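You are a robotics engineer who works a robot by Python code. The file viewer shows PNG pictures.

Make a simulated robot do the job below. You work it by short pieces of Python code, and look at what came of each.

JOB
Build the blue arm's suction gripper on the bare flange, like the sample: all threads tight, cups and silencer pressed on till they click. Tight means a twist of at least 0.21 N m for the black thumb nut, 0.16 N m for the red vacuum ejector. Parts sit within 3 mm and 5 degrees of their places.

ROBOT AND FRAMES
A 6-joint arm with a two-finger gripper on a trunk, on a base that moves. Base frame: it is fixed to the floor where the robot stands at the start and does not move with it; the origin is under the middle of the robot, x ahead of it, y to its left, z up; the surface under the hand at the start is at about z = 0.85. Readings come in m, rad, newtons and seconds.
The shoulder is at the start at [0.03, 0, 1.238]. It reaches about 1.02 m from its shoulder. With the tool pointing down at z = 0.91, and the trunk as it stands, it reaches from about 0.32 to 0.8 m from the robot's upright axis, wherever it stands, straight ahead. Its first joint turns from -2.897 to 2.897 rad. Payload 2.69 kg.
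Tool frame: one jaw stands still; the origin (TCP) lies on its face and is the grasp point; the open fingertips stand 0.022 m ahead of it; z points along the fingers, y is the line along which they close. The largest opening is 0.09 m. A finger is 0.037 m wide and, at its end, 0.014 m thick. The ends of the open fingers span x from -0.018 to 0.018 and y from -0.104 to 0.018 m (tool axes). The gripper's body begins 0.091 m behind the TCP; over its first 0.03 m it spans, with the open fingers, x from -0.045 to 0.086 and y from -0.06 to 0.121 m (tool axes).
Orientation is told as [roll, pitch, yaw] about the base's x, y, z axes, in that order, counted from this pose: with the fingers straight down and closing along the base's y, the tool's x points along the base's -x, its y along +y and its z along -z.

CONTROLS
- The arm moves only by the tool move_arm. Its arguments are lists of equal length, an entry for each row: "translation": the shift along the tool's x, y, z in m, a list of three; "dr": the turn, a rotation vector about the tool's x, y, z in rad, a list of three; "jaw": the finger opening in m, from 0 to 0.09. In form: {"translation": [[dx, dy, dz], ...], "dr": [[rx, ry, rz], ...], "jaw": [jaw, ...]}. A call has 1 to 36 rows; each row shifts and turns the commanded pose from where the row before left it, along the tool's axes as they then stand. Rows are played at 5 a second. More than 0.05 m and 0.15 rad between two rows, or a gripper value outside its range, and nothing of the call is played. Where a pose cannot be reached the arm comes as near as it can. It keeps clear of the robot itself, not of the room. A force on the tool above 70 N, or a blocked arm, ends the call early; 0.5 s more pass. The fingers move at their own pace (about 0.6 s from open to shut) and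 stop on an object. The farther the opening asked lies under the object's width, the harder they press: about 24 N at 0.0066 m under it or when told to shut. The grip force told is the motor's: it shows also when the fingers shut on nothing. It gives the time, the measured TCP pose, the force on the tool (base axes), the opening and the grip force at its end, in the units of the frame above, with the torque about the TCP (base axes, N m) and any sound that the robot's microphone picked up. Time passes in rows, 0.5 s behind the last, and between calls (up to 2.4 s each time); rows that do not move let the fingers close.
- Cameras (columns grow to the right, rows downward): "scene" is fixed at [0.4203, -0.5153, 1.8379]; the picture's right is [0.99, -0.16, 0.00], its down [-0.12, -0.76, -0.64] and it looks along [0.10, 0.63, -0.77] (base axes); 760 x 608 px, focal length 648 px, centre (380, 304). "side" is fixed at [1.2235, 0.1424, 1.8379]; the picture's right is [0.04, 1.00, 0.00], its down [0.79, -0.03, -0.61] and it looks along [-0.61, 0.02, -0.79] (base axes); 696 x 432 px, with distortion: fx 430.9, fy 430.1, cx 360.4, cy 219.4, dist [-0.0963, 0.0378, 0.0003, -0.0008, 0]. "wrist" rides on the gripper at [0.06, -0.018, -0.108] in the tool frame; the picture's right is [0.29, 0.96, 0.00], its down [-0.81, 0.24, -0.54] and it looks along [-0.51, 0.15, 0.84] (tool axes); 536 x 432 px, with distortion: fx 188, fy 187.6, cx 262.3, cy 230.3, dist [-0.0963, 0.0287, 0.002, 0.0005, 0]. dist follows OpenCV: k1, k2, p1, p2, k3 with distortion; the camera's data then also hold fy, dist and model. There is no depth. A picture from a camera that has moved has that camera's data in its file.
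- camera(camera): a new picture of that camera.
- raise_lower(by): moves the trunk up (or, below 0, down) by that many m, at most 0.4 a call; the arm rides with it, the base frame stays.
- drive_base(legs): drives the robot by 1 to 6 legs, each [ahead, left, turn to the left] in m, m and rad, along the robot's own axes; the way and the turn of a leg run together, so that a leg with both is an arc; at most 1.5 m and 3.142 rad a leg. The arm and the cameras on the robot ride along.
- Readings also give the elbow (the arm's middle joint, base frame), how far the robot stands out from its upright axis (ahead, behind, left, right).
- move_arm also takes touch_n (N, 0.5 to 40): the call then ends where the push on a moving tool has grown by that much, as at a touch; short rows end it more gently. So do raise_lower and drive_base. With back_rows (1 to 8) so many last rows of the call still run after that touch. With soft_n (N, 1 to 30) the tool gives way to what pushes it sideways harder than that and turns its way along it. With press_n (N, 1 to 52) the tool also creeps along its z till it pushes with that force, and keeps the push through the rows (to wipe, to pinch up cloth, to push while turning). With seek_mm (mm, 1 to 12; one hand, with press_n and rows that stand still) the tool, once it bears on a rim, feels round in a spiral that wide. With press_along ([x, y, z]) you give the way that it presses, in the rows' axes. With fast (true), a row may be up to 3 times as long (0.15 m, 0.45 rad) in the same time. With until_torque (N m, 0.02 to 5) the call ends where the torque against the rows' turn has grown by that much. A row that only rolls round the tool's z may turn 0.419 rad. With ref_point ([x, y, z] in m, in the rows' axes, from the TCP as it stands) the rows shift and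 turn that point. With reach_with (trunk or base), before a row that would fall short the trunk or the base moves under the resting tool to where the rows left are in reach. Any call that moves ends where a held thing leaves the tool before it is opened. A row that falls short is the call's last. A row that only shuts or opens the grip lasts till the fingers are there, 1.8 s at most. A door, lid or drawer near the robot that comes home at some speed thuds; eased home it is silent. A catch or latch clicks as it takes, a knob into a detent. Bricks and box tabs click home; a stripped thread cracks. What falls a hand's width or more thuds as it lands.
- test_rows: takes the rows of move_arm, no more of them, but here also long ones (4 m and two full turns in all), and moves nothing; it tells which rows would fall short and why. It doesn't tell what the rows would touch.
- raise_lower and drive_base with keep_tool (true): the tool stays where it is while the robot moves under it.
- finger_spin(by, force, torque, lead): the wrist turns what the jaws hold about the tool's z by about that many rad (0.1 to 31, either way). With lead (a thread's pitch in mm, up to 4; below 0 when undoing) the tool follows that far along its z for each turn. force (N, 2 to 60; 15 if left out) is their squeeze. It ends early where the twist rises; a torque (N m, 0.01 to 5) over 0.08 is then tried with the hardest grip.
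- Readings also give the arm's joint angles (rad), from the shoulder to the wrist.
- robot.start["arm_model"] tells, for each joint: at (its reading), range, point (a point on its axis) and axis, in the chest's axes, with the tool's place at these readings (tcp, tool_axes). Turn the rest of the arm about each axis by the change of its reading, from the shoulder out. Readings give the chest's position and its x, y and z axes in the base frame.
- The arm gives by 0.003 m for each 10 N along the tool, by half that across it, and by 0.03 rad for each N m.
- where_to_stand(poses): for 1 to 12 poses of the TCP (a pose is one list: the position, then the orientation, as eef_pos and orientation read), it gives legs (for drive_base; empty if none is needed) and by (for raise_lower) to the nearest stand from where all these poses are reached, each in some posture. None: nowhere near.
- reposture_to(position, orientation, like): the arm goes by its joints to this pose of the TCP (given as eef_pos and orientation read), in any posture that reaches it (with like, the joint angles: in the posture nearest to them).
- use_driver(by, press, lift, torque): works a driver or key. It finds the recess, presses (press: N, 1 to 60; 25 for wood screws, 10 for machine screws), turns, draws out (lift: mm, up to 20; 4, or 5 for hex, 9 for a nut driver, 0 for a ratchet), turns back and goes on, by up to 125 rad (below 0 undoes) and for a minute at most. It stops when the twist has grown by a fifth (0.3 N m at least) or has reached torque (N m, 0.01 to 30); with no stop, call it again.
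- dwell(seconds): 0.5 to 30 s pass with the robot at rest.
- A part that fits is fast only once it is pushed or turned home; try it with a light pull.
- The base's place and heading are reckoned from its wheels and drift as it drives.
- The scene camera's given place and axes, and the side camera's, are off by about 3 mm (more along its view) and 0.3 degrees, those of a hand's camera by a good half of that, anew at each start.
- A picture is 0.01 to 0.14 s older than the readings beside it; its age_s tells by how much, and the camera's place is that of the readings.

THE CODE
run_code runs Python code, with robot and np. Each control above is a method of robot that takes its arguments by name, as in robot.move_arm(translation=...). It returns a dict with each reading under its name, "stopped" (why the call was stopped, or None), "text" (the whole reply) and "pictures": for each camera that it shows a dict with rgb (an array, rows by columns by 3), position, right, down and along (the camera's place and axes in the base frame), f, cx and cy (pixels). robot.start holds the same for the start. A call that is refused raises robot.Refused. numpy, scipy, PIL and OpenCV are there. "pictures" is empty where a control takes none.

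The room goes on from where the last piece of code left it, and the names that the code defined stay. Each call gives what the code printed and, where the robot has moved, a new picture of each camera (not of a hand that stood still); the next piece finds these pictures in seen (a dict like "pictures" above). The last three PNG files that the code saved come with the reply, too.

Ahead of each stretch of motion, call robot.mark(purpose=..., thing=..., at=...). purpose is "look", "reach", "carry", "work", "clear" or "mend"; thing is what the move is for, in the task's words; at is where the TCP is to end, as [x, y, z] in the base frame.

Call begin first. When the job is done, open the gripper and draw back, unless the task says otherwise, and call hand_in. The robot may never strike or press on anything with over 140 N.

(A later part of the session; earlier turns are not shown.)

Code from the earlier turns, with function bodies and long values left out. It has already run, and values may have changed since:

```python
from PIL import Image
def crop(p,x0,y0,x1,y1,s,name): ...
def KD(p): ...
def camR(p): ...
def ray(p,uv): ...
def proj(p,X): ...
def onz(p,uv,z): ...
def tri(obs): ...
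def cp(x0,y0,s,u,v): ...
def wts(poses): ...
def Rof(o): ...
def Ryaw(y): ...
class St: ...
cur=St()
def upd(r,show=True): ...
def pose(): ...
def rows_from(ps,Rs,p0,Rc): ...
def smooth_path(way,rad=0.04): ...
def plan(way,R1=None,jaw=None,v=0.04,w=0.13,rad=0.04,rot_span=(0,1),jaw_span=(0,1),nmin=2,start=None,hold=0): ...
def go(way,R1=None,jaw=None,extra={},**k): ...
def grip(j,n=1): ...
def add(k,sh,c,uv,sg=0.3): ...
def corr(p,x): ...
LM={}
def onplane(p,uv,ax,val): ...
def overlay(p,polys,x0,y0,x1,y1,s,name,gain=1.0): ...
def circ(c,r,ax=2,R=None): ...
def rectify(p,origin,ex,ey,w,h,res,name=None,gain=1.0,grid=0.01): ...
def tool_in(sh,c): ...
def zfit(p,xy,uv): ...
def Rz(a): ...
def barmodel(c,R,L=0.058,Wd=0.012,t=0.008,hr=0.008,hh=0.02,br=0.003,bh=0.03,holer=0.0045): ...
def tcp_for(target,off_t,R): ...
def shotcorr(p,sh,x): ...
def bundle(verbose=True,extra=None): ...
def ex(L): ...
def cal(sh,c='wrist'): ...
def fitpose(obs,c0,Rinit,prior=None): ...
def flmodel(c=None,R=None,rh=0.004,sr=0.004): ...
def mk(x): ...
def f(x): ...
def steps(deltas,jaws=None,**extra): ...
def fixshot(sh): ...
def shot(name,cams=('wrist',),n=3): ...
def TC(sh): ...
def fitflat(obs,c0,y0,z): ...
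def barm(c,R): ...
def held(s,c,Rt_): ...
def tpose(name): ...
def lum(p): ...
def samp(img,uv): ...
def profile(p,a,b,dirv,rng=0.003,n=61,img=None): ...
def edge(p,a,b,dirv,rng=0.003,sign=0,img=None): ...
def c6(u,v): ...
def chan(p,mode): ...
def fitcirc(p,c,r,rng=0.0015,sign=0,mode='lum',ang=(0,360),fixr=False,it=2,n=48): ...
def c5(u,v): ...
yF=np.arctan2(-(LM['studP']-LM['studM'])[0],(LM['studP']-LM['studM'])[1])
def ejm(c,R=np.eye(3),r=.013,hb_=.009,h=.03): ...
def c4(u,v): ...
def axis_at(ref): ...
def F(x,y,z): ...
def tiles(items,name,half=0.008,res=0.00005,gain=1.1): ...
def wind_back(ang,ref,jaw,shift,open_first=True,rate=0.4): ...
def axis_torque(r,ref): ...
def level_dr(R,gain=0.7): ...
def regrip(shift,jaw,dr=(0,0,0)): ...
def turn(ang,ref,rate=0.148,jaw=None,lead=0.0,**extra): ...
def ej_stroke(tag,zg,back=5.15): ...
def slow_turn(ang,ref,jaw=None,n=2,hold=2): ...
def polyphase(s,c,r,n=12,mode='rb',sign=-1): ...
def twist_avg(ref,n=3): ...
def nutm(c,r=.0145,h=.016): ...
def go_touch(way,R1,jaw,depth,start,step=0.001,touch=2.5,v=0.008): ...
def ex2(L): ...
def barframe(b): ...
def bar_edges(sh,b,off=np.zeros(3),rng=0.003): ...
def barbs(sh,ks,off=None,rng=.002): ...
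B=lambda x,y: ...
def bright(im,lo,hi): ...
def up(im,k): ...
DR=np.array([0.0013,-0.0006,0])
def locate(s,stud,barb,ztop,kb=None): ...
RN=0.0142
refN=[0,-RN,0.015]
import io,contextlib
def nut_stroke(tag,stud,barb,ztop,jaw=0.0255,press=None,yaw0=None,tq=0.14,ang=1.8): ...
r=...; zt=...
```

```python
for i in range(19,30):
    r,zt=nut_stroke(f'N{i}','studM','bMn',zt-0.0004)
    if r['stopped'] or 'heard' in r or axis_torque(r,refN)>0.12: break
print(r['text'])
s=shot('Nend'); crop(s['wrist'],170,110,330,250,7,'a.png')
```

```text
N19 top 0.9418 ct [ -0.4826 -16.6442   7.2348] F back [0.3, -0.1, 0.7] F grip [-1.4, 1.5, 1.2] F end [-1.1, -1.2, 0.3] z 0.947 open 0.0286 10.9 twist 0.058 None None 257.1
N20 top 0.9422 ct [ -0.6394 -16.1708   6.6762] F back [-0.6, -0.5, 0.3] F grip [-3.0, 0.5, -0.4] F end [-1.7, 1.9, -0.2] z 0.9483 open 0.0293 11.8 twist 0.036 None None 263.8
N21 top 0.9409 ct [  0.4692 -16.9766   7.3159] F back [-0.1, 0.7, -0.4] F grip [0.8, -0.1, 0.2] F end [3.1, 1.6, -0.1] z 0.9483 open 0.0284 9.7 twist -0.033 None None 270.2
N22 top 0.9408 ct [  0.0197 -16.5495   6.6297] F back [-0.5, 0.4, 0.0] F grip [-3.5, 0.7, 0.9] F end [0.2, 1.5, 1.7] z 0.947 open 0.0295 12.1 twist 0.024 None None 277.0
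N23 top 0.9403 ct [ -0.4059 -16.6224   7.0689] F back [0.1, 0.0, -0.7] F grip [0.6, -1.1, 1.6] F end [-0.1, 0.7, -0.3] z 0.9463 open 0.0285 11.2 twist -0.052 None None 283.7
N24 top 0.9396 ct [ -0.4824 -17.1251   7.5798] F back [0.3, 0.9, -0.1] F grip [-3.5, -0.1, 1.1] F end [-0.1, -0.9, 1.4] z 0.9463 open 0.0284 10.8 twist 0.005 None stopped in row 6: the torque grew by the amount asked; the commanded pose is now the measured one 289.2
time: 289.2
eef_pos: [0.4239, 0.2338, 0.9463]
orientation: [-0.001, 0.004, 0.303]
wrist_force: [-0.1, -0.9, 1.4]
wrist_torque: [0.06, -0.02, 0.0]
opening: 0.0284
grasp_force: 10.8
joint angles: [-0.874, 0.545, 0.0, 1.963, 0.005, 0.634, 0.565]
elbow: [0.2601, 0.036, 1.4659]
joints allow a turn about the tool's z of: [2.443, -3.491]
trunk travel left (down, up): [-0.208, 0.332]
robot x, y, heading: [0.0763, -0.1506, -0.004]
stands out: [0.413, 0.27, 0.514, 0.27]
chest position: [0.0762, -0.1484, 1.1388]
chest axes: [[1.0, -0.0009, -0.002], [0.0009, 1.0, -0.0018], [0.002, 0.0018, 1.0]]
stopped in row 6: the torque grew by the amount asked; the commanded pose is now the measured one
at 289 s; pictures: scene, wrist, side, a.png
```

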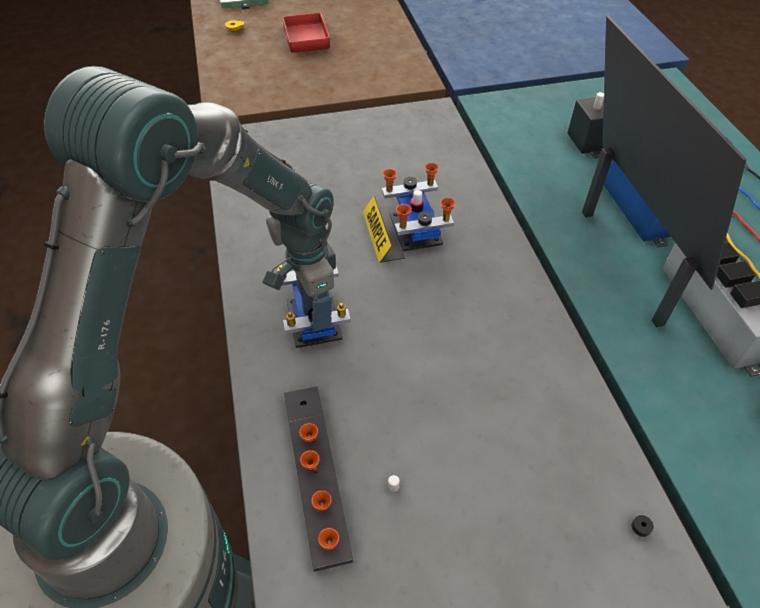

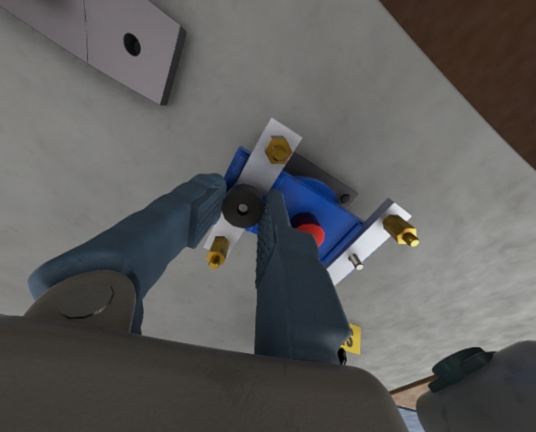

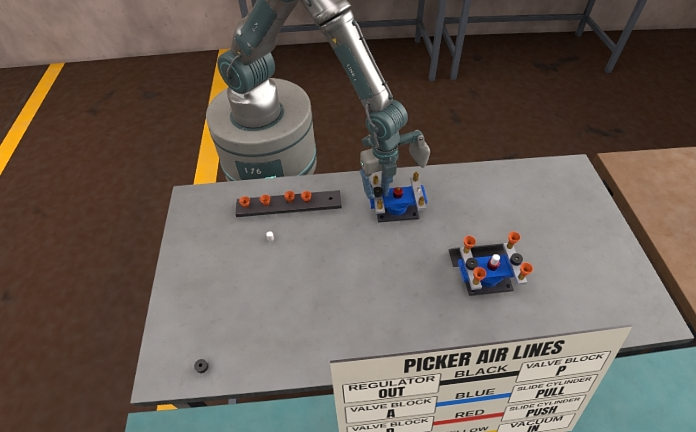

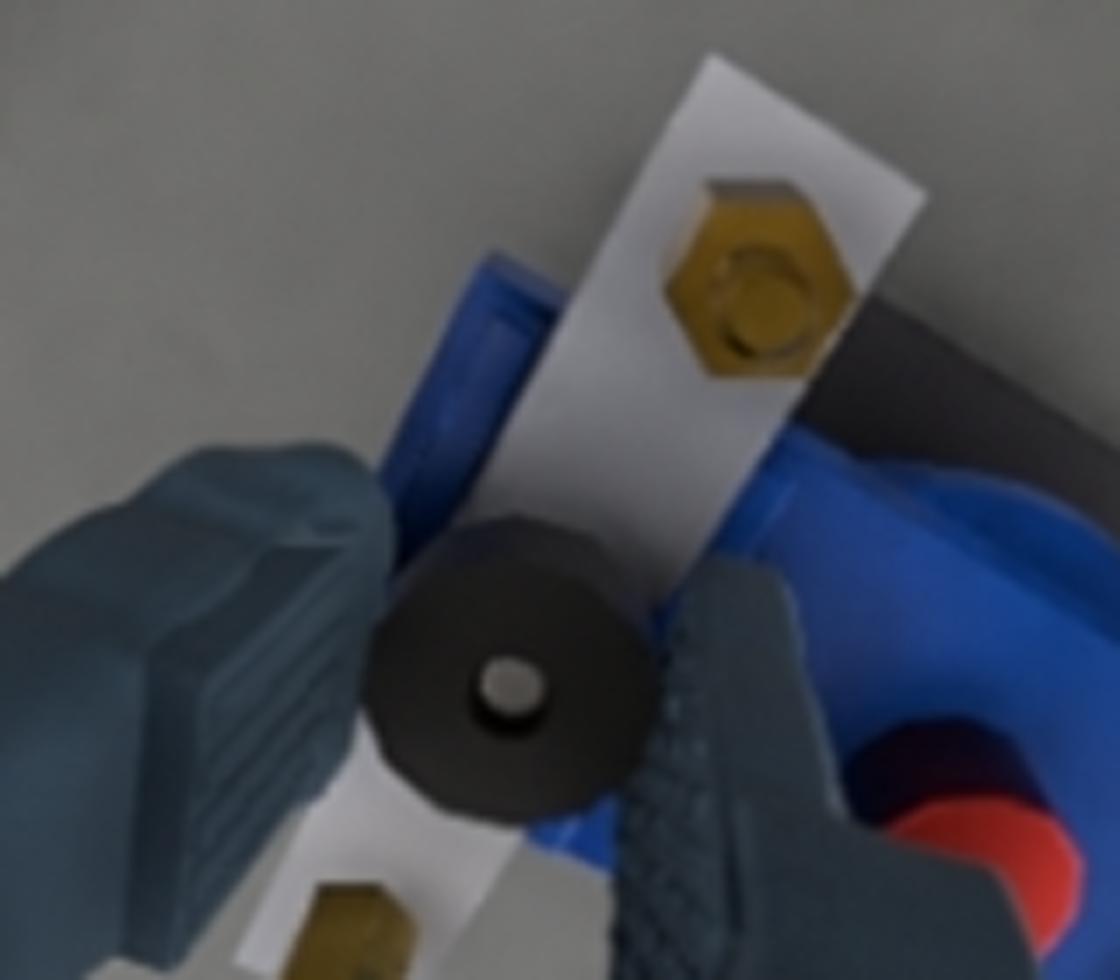

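```python
r=slow_turn(0.1,refN,jaw=0.0)
for i in range(7):
    tw=axis_torque(r,refN)
    if tw>0.255 or 'heard' in r or r['orientation'][2]<-0.75: break
    r=slow_turn(0.12 if tw<0.15 else 0.07,refN)
twist_avg(refN,2)
```

```text
time: 290.5 | eef_pos: [0.4244, 0.2346, 0.9471] | orientation: [0.006, 0.004, 0.219] | wrist_force: [-1.4, 0.5, 0.9] | mean force: [0.28, -0.26, 1.24] | wrist_torque: [0.09, -0.04, 0.26] | opening: 0.0282 | grasp_force: 23.0 | joint angles: [-0.871, 0.545, 0.0, 1.963, 0.01, 0.632, 0.644] | joints allow a turn about the tool's z of: [2.269, -3.665] | robot x, y, heading: [0.0763, -0.1506, -0.004]
   twist 0.257
   twists [0.257 0.219 0.243] 0.24
at 292 s; pictures: scene, wrist, side
```

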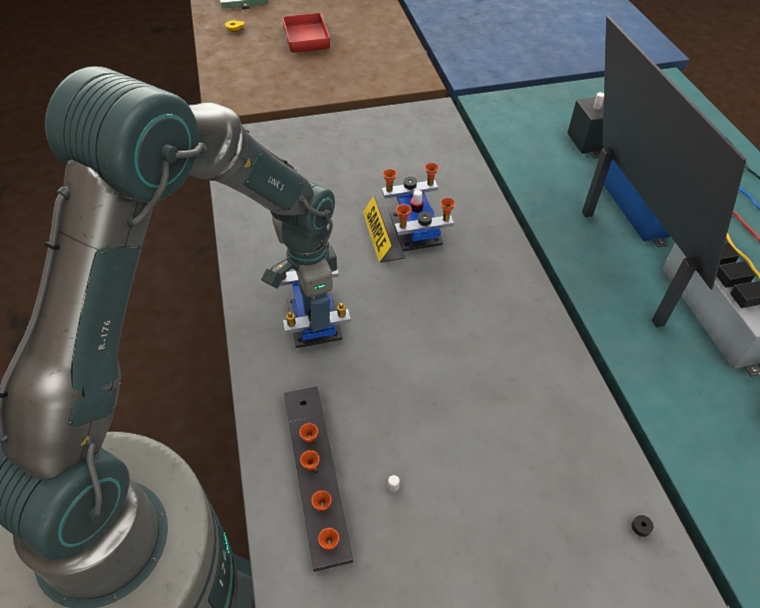

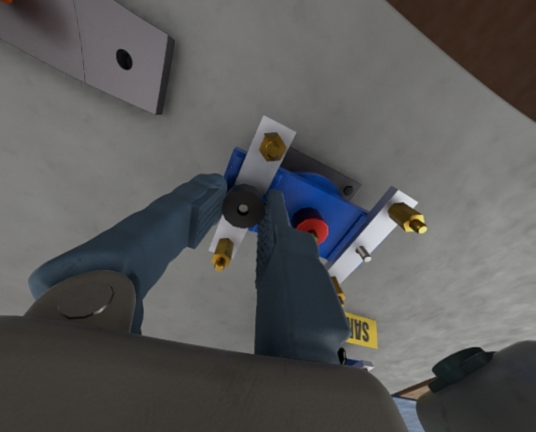

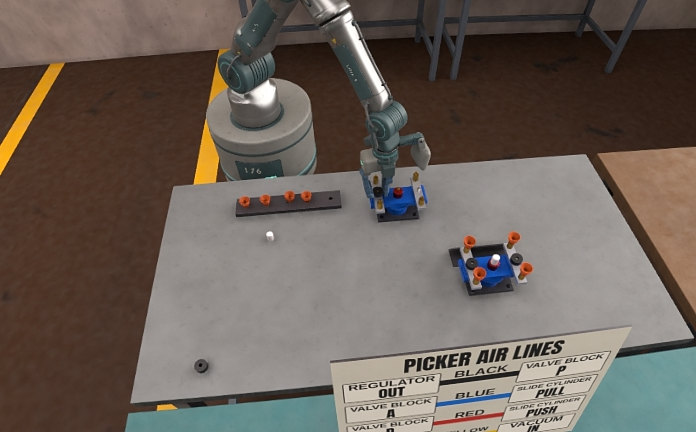

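```python
s=shot('Nt1')
r=slow_turn(0.06,refN); twist_avg(refN,2)
s=shot('Nt2')
ims=[rectify(cal(nm),LM['studM']+DR+[-.018,.018,.0035],[1,0,0],[0,-1,0],.036,.036,.00008,None,1.6,grid=0) for nm in('Nend','Nt1','Nt2')]
Image.fromarray(np.hstack(ims)).save('a.png')
```

```text
time: 292.4 | eef_pos: [0.426, 0.2331, 0.946] | orientation: [0.004, 0.002, 0.154] | wrist_force: [-0.8, -0.9, 1.9] | mean force: [-1.18, 0.51, 1.86] | wrist_torque: [0.03, 0.09, 0.27] | opening: 0.0282 | grasp_force: 23.6 | joint angles: [-0.871, 0.546, 0.0, 1.962, 0.005, 0.63, 0.71] | joints allow a turn about the tool's z of: [2.269, -3.665] | robot x, y, heading: [0.0763, -0.1506, -0.004]
   twist 0.285
   twists [0.285 0.24  0.219] 0.248
at 293 s; pictures: scene, wrist, side, a.png
```

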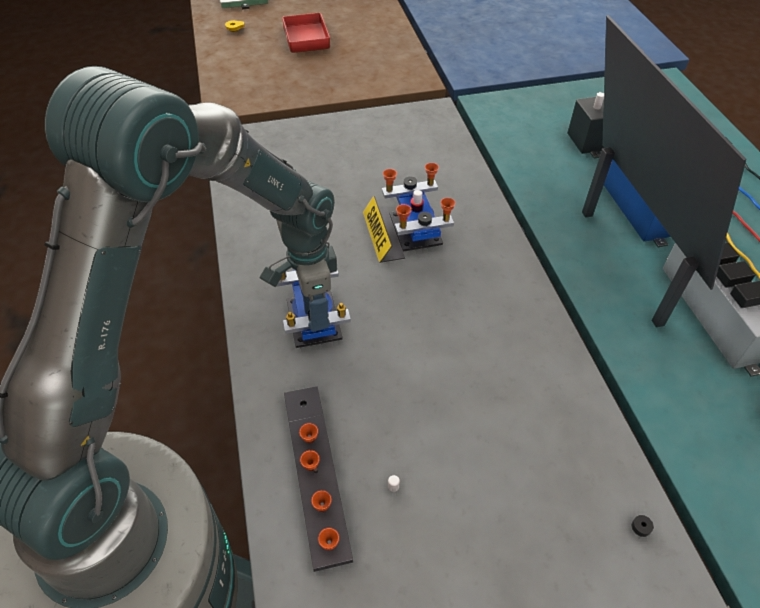

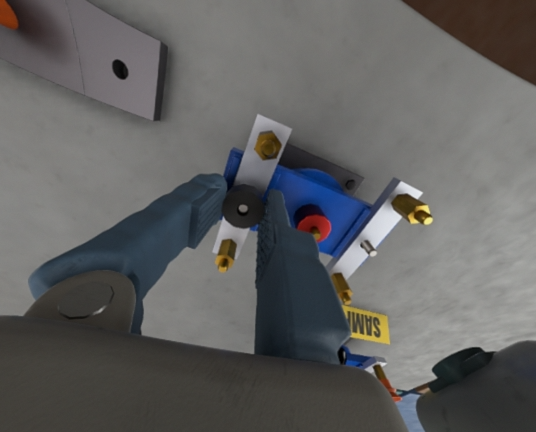

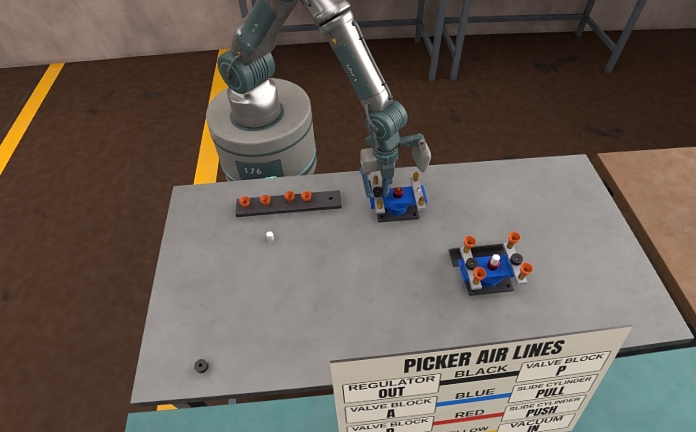

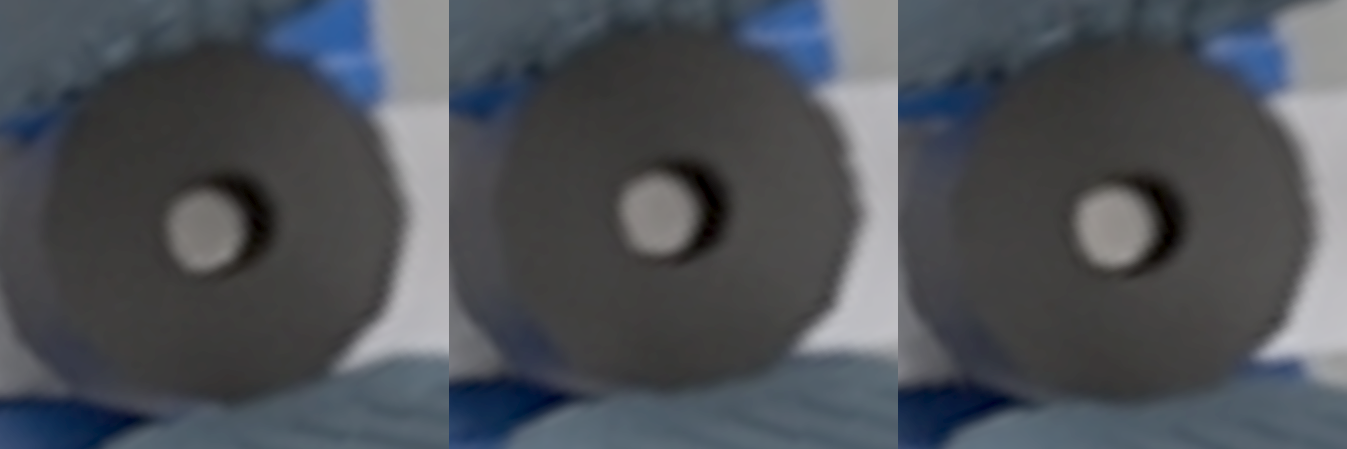

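```python
r=slow_turn(0.07,refN); twist_avg(refN,2)
s=shot('Nt3')
ims=[rectify(cal(nm),LM['studM']+DR+[-.018,.018,.0035],[1,0,0],[0,-1,0],.036,.036,.00008,None,1.6,grid=0) for nm in('Nt1','Nt2','Nt3')]
Image.fromarray(np.hstack(ims)).save('a.png')
```

```text
time: 294.3 | eef_pos: [0.4254, 0.233, 0.947] | orientation: [0.003, 0.002, 0.086] | wrist_force: [-1.4, 0.1, 1.1] | mean force: [-1.1, -0.25, 0.99] | wrist_torque: [0.04, 0.02, 0.35] | opening: 0.0282 | grasp_force: 22.7 | joint angles: [-0.869, 0.546, 0.0, 1.962, 0.007, 0.63, 0.778] | joints allow a turn about the tool's z of: [2.094, -3.665] | robot x, y, heading: [0.0762, -0.1506, -0.004]
   twist 0.366
   twists [0.366 0.331 0.272] 0.323
at 295 s; pictures: scene, wrist, side, a.png
```

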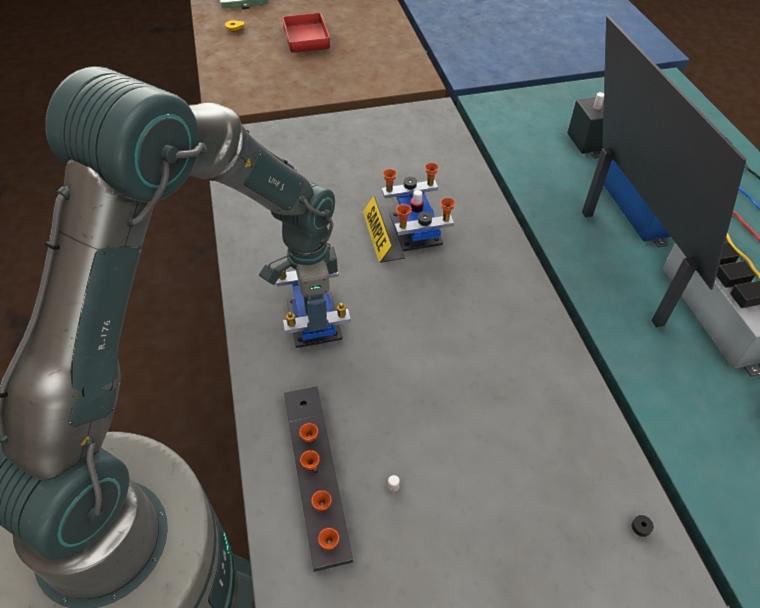

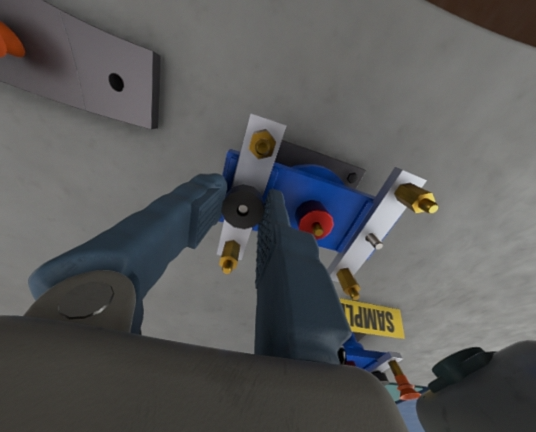

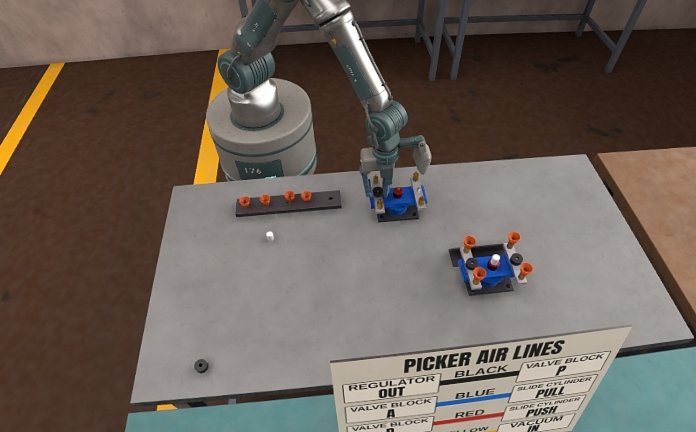

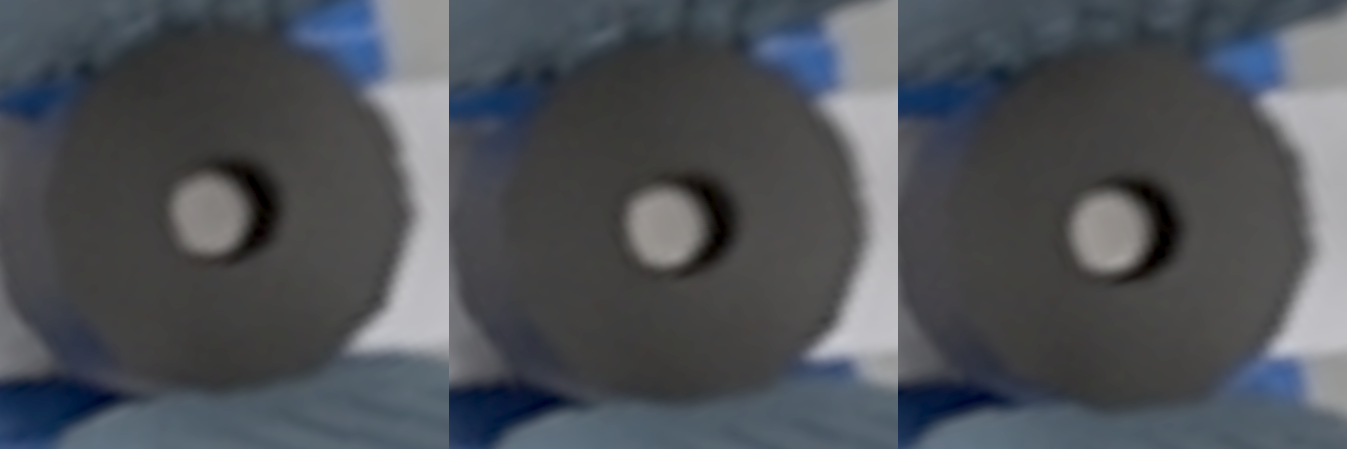

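```python
p,R=pose()
robot.mark(purpose='clear',thing='first black thumb nut',at=(p+[0,0,0.045]).tolist())
r=grip(0.035)
Rg=Ryaw(1.45); n2=LM['nut2']+[0.0025,0.0002,0]; n2[2]=0.8672
hov=tcp_for(n2,[0,-0.0185,0.0],Rg); hov[2]=0.899
way=[p+R@[0,0.0025,-0.005],p+R@[0,0.0025,-0.06],hov+[0,0,0.045],hov]
kw=dict(v=0.042,rad=0.025,rot_span=(0.12,0.9),jaw_span=(0.2,0.3),hold=1)
print(robot.test_rows(**plan(way,Rg,0.04,**kw))['text'])
robot.mark(purpose='reach',thing='second black thumb nut',at=hov.tolist())
r=go(way,Rg,0.04,**kw); print(hov,r['chest position'])
s=shot('M1'); w=cal(s); cn=fitcirc(w,n2,.0042,rng=.003,sign=1,it=3); print(cn)
overlay(w,nutm(cn[0],h=.013),190,150,310,240,10,'b.png',1.3)
```

```text
time: 295.9 | eef_pos: [0.4261, 0.2331, 0.9447] | orientation: [-0.005, 0.006, 0.08] | wrist_force: [0.2, 1.0, -0.9] | mean force: [-0.6, 0.31, 0.72] | wrist_torque: [0.05, 0.02, 0.01] | opening: 0.0352 | grasp_force: 0.1 | joint angles: [-0.873, 0.55, 0.0, 1.953, 0.0, 0.642, 0.792] | joints allow a turn about the tool's z of: [2.094, -3.665] | robot x, y, heading: [0.0763, -0.1506, -0.004]
every row is in reach
time: 301.5 | eef_pos: [0.864, -0.2095, 0.9014] | orientation: [-0.003, -0.001, 1.445] | wrist_force: [-1.0, 0.1, 0.1] | wrist_torque: [0.01, 0.01, -0.03] | opening: 0.0393 | grasp_force: 0.1 | joint angles: [0.079, 1.22, 0.0, 0.723, 0.003, 1.194, -1.525] | joints allow a turn about the tool's z of: [4.538, -1.396] | robot x, y, heading: [0.0763, -0.1506, -0.004]
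[ 0.8646 -0.2098  0.899 ] [0.0778, -0.15, 1.139]
(array([ 0.8825, -0.211 ,  0.8672]), np.float64(0.00415), 0.013, 48)
at 301 s; pictures: scene, wrist, side, b.png
```

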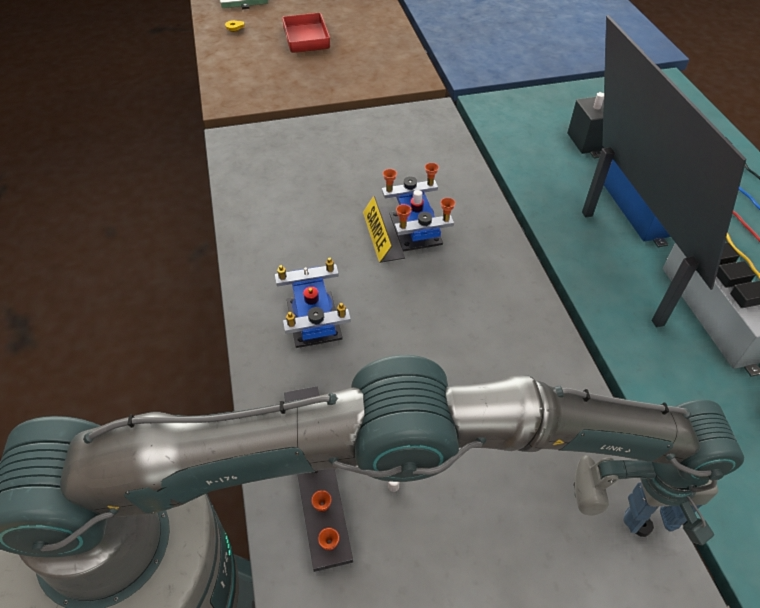

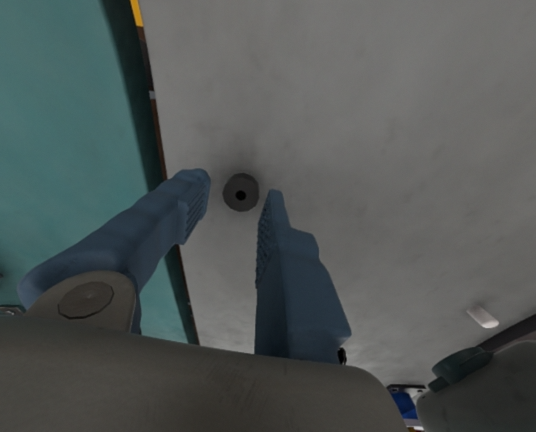

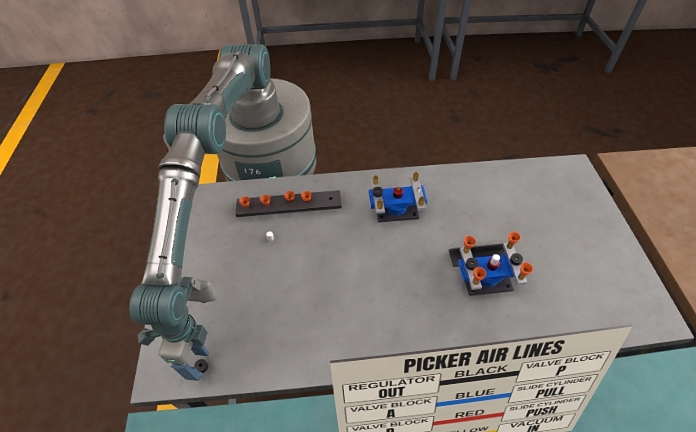

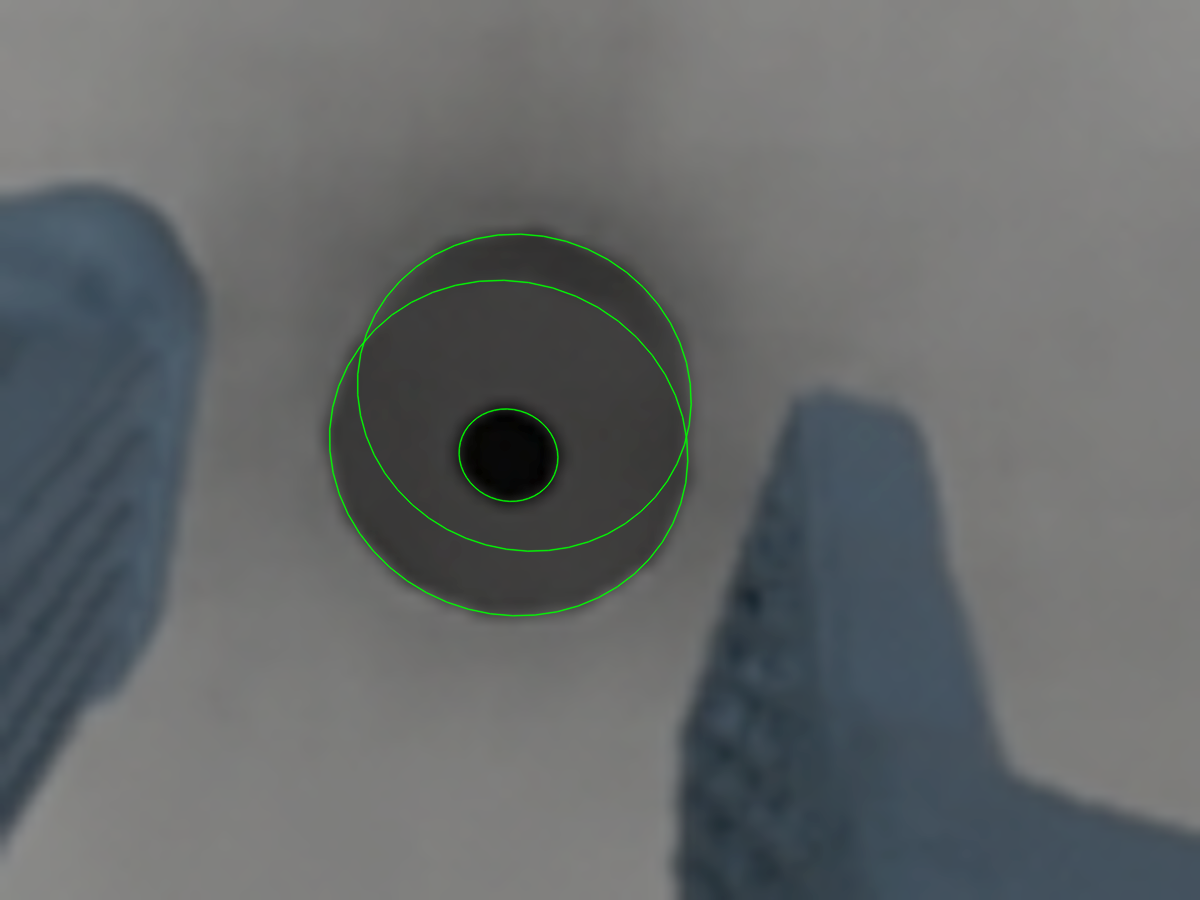

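```python
import inspect
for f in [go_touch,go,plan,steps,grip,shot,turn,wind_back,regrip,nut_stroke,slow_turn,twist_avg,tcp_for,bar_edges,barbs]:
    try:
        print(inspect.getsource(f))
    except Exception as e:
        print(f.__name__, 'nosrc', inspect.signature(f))
print(LM); print(DR, cn, s['eef'])
```

```text
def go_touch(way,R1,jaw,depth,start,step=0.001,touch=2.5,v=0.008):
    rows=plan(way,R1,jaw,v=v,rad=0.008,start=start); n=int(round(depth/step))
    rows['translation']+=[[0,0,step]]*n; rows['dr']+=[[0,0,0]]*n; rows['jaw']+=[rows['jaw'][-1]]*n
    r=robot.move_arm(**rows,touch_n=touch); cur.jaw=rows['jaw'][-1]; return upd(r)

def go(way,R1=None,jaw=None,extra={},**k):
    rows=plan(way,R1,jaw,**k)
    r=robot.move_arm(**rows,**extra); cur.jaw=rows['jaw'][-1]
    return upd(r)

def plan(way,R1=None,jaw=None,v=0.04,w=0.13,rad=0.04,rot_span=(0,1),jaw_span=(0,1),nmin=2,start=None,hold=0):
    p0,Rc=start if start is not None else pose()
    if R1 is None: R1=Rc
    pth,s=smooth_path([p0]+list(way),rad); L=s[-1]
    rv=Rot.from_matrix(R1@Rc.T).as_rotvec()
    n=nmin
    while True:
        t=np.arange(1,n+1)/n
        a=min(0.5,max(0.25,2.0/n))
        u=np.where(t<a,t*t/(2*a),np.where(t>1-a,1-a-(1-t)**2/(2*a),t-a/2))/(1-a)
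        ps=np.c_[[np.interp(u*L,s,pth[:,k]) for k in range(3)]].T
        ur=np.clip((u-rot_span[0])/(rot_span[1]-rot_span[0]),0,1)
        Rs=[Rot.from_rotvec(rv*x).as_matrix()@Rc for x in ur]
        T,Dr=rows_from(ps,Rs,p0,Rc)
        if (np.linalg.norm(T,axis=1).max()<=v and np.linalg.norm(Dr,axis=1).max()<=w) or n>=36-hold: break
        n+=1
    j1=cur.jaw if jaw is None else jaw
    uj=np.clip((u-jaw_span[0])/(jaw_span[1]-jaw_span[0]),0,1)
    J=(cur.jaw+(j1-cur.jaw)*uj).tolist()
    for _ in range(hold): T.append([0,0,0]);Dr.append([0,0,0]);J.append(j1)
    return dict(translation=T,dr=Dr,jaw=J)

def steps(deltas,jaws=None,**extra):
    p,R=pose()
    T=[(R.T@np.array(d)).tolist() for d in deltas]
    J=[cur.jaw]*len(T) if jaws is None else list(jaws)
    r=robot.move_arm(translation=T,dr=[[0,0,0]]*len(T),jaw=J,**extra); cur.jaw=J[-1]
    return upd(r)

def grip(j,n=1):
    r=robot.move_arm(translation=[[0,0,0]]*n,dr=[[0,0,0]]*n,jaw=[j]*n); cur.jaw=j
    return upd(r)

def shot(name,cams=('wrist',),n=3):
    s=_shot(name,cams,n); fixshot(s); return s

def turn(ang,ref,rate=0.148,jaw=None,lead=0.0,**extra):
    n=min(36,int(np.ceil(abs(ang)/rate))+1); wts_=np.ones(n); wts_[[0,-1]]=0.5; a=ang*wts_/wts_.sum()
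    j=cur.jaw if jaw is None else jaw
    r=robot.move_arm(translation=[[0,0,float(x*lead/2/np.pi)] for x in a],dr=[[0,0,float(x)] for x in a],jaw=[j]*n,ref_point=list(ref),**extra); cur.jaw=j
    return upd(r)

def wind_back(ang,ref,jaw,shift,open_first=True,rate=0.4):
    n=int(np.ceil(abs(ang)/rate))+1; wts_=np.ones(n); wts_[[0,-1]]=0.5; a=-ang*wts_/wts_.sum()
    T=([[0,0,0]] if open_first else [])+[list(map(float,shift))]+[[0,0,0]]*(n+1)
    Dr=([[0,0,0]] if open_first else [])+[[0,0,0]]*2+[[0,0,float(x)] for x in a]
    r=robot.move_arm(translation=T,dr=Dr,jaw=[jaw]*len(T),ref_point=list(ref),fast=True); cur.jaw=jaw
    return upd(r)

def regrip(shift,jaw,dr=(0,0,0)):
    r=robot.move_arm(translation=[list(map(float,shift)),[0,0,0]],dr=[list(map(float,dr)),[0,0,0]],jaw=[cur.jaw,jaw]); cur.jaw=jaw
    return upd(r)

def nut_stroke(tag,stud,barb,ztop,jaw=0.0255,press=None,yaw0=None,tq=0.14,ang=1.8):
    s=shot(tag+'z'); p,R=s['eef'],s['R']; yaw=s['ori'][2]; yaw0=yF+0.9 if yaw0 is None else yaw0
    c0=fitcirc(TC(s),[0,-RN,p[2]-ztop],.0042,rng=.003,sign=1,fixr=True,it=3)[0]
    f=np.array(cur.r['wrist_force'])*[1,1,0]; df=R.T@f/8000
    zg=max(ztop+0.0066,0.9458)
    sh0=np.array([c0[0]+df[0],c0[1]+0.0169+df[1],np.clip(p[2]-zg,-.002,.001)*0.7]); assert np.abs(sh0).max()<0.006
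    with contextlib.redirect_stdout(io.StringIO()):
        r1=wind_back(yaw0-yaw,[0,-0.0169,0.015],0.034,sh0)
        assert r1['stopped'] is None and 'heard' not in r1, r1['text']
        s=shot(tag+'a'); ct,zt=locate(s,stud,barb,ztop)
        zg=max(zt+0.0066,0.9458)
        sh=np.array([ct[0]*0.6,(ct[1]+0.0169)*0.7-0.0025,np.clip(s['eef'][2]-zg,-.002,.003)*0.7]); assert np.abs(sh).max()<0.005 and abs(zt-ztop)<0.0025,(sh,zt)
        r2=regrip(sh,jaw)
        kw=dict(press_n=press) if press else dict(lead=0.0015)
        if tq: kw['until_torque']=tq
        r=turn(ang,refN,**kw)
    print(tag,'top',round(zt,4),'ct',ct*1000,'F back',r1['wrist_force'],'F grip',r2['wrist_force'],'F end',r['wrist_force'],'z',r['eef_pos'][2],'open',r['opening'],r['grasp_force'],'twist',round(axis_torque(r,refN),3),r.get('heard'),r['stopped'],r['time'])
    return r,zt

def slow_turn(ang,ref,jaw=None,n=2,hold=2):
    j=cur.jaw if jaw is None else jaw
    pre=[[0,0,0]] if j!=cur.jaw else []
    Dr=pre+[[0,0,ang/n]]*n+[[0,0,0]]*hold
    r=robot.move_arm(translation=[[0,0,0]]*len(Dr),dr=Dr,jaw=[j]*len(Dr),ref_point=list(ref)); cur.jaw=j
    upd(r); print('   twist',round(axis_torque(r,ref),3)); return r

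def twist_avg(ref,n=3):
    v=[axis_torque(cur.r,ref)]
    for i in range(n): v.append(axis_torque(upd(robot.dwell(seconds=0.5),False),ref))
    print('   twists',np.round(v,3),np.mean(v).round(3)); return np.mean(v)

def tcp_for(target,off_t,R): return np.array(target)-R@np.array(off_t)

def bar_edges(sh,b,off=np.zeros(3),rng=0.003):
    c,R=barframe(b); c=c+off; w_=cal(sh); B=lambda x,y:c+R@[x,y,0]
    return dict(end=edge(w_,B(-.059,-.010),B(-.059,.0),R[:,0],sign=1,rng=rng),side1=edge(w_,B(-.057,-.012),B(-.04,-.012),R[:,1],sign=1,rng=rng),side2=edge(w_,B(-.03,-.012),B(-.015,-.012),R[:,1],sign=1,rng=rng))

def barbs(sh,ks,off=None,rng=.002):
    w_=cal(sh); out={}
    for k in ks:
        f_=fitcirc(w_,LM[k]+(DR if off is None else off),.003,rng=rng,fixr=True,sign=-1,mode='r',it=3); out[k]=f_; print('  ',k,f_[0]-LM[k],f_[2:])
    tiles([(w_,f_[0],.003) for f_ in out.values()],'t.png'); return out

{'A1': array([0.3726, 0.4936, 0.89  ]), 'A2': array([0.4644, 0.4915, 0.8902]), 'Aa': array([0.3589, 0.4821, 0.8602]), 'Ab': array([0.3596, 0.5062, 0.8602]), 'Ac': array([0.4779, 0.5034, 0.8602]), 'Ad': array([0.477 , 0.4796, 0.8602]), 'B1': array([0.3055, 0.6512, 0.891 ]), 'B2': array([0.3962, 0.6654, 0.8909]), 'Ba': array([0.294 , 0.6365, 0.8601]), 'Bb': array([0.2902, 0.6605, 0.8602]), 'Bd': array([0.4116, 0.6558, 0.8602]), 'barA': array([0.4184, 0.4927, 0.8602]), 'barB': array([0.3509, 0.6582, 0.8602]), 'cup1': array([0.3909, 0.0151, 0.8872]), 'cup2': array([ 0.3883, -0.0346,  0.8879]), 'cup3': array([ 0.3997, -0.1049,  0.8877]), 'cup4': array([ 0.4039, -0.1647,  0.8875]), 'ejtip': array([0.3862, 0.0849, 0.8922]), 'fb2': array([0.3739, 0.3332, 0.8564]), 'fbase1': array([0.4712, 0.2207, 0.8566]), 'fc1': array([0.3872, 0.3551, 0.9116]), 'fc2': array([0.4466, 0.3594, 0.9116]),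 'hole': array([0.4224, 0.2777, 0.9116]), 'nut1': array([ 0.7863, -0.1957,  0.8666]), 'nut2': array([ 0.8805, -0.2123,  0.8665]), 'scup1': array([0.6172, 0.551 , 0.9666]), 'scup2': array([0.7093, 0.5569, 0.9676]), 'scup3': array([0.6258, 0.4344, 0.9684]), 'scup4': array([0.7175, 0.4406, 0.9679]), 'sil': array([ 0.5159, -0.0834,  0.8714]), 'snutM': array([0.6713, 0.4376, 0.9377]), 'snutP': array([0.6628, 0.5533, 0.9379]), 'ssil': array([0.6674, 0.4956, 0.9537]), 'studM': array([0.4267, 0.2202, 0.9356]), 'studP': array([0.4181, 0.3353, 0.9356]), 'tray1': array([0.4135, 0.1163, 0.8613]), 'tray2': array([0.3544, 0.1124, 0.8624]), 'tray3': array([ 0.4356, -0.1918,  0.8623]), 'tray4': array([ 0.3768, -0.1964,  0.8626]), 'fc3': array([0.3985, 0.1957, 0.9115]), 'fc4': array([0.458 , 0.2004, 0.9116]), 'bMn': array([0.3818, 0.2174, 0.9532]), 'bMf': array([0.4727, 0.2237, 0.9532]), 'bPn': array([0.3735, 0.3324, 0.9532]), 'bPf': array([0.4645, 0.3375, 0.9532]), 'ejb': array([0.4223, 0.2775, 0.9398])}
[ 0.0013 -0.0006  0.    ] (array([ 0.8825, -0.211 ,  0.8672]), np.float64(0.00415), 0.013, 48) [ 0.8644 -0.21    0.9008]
at 301 s; pictures: none, as the robot has not moved
```

```python
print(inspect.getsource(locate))
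tg=tcp_for(cn[0],[0,-0.0155,0],Rg);tg[2]=0.876
mid=tcp_for(cn[0],[0,-0.0175,0],Rg);mid[2]=0.886
robot.mark(purpose='reach',thing='black thumb nut',at=[float(tg[0]),float(tg[1]),0.873])
r=go_touch([mid,tg],Rg,0.036,0.007,(s['eef'],s['R']))
if abs(r['eef_pos'][2]-0.8727)<0.002:
    r=grip(0.0)
s=shot('M2',('wrist',))
ct=fitcirc(TC(s),[0,-0.0139,0.0053],.004,rng=.0025,sign=1); print(ct)
crop(s['pics']['wrist'],150,130,400,380,3,'a.png')
```

```text
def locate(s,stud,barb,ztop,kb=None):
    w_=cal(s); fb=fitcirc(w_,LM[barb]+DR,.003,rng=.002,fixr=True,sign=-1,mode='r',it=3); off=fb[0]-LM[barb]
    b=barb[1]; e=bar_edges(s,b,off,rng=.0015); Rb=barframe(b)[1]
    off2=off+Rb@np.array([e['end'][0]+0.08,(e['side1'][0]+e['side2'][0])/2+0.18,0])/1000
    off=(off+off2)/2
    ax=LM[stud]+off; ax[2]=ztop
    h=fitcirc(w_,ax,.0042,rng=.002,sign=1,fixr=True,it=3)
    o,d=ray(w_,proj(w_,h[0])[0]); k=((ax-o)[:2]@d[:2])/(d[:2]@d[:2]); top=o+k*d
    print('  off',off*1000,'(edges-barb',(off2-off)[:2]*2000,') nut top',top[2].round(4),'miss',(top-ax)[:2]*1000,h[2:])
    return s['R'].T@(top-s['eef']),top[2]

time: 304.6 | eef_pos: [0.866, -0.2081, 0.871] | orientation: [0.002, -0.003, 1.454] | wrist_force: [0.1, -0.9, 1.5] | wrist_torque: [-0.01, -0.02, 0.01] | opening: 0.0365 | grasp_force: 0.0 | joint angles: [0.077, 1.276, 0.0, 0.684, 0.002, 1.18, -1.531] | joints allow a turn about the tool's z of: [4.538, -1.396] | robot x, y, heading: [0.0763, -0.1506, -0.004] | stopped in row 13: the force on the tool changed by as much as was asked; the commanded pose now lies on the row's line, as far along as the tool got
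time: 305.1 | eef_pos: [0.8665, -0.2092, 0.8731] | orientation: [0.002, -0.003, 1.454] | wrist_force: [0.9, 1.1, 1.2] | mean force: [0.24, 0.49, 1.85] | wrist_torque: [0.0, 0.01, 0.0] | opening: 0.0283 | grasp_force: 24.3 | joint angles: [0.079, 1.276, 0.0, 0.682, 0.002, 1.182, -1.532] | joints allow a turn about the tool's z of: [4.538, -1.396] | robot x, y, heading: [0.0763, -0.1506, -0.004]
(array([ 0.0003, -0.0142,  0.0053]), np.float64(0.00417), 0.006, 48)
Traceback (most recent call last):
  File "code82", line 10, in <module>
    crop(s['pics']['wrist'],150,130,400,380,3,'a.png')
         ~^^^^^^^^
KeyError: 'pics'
at 305 s; pictures: scene, wrist, side
```

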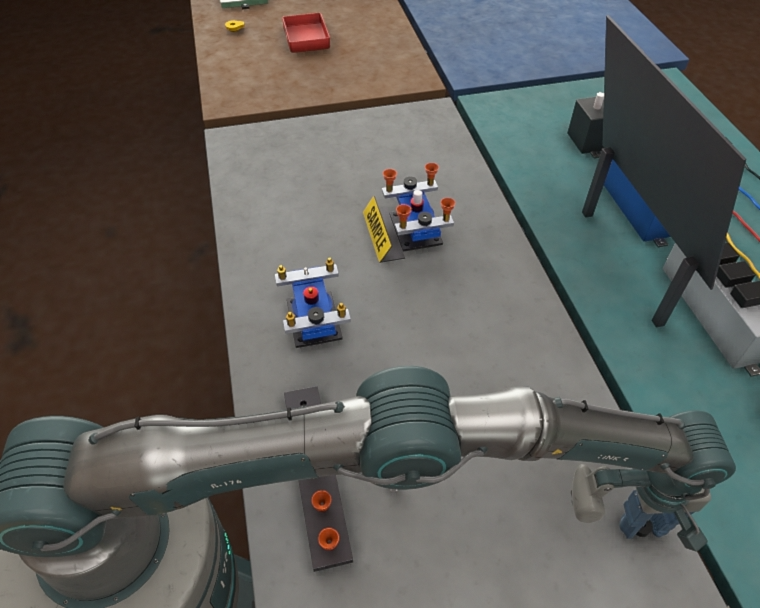

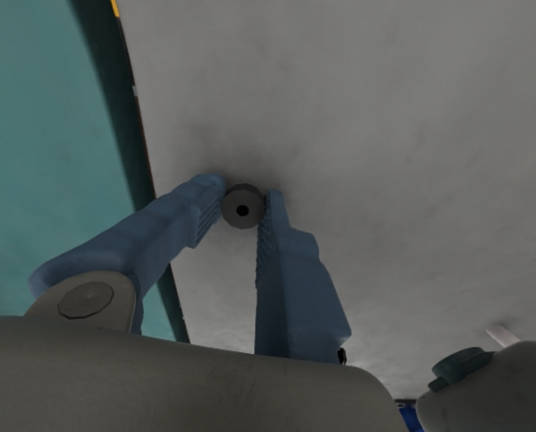

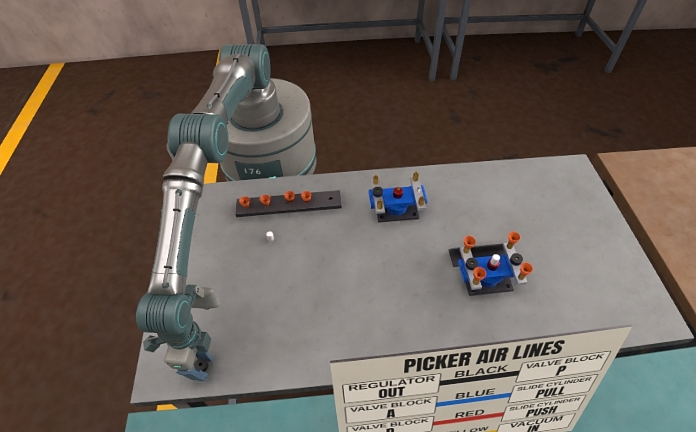

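```python
print(s.keys())
Rn=Ryaw(yF+0.9)
ctn=np.array([0.0003,-0.0142,0.0053])
hv=tcp_for(LM['studP']+DR,ctn,Rn); hv[2]=0.963
p0,_=pose()
robot.mark(purpose='carry',thing='black thumb nut',at=[float(hv[0]),float(hv[1]),0.95])
r=go([[p0[0],p0[1],1.0],[hv[0],hv[1],1.01],hv],Rn,0.0,v=0.045,rad=0.05,hold=1)
s=shot('M3',('wrist','scene'))
w_=cal(s)
fb=fitcirc(w_,LM['bPn']+DR,.003,rng=.0015,fixr=True,sign=-1,mode='r',it=3); off=fb[0]-LM['bPn']; print(fb,off)
e=bar_edges(s,'P',off,rng=.0015); print(e)
ct=fitcirc(TC(s),[0,-0.0139,0.0053],.004,rng=.0025,sign=1); print(ct)
print('nut axis',s['eef']+s['R']@ct[0],'stud',LM['studP']+off)
overlay(w_,[(circ(fb[0],.003),(0,255,0))],130,100,400,330,4,'a.png')
```

```text
dict_keys(['wrist', 'eef', 'ori', 'open', 'raw', 'R'])
time: 311.3 | eef_pos: [0.4097, 0.3439, 0.9612] | orientation: [0.0, 0.001, 0.971] | wrist_force: [0.3, -0.7, -0.1] | wrist_torque: [0.0, 0.04, -0.01] | opening: 0.0283 | grasp_force: 23.4 | joint angles: [-1.016, 0.667, 0.0, 1.677, -0.002, 0.798, 0.045] | joints allow a turn about the tool's z of: [2.967, -2.967] | robot x, y, heading: [0.0763, -0.1506, -0.004]
(array([0.3747, 0.3327, 0.9532]), 0.003, 0.167, 39) [0.0012 0.0003 0.    ]
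{'end': (-0.4, 1.5), 'side1': (0.27, 1.56), 'side2': (0.29, 3.34)}
(array([ 0.0003, -0.0142,  0.0053]), np.float64(0.00417), 0.019, 48)
nut axis [0.4213 0.3353 0.9553] stud [0.4193 0.3355 0.9356]
at 311 s; pictures: scene, wrist, side, a.png
```

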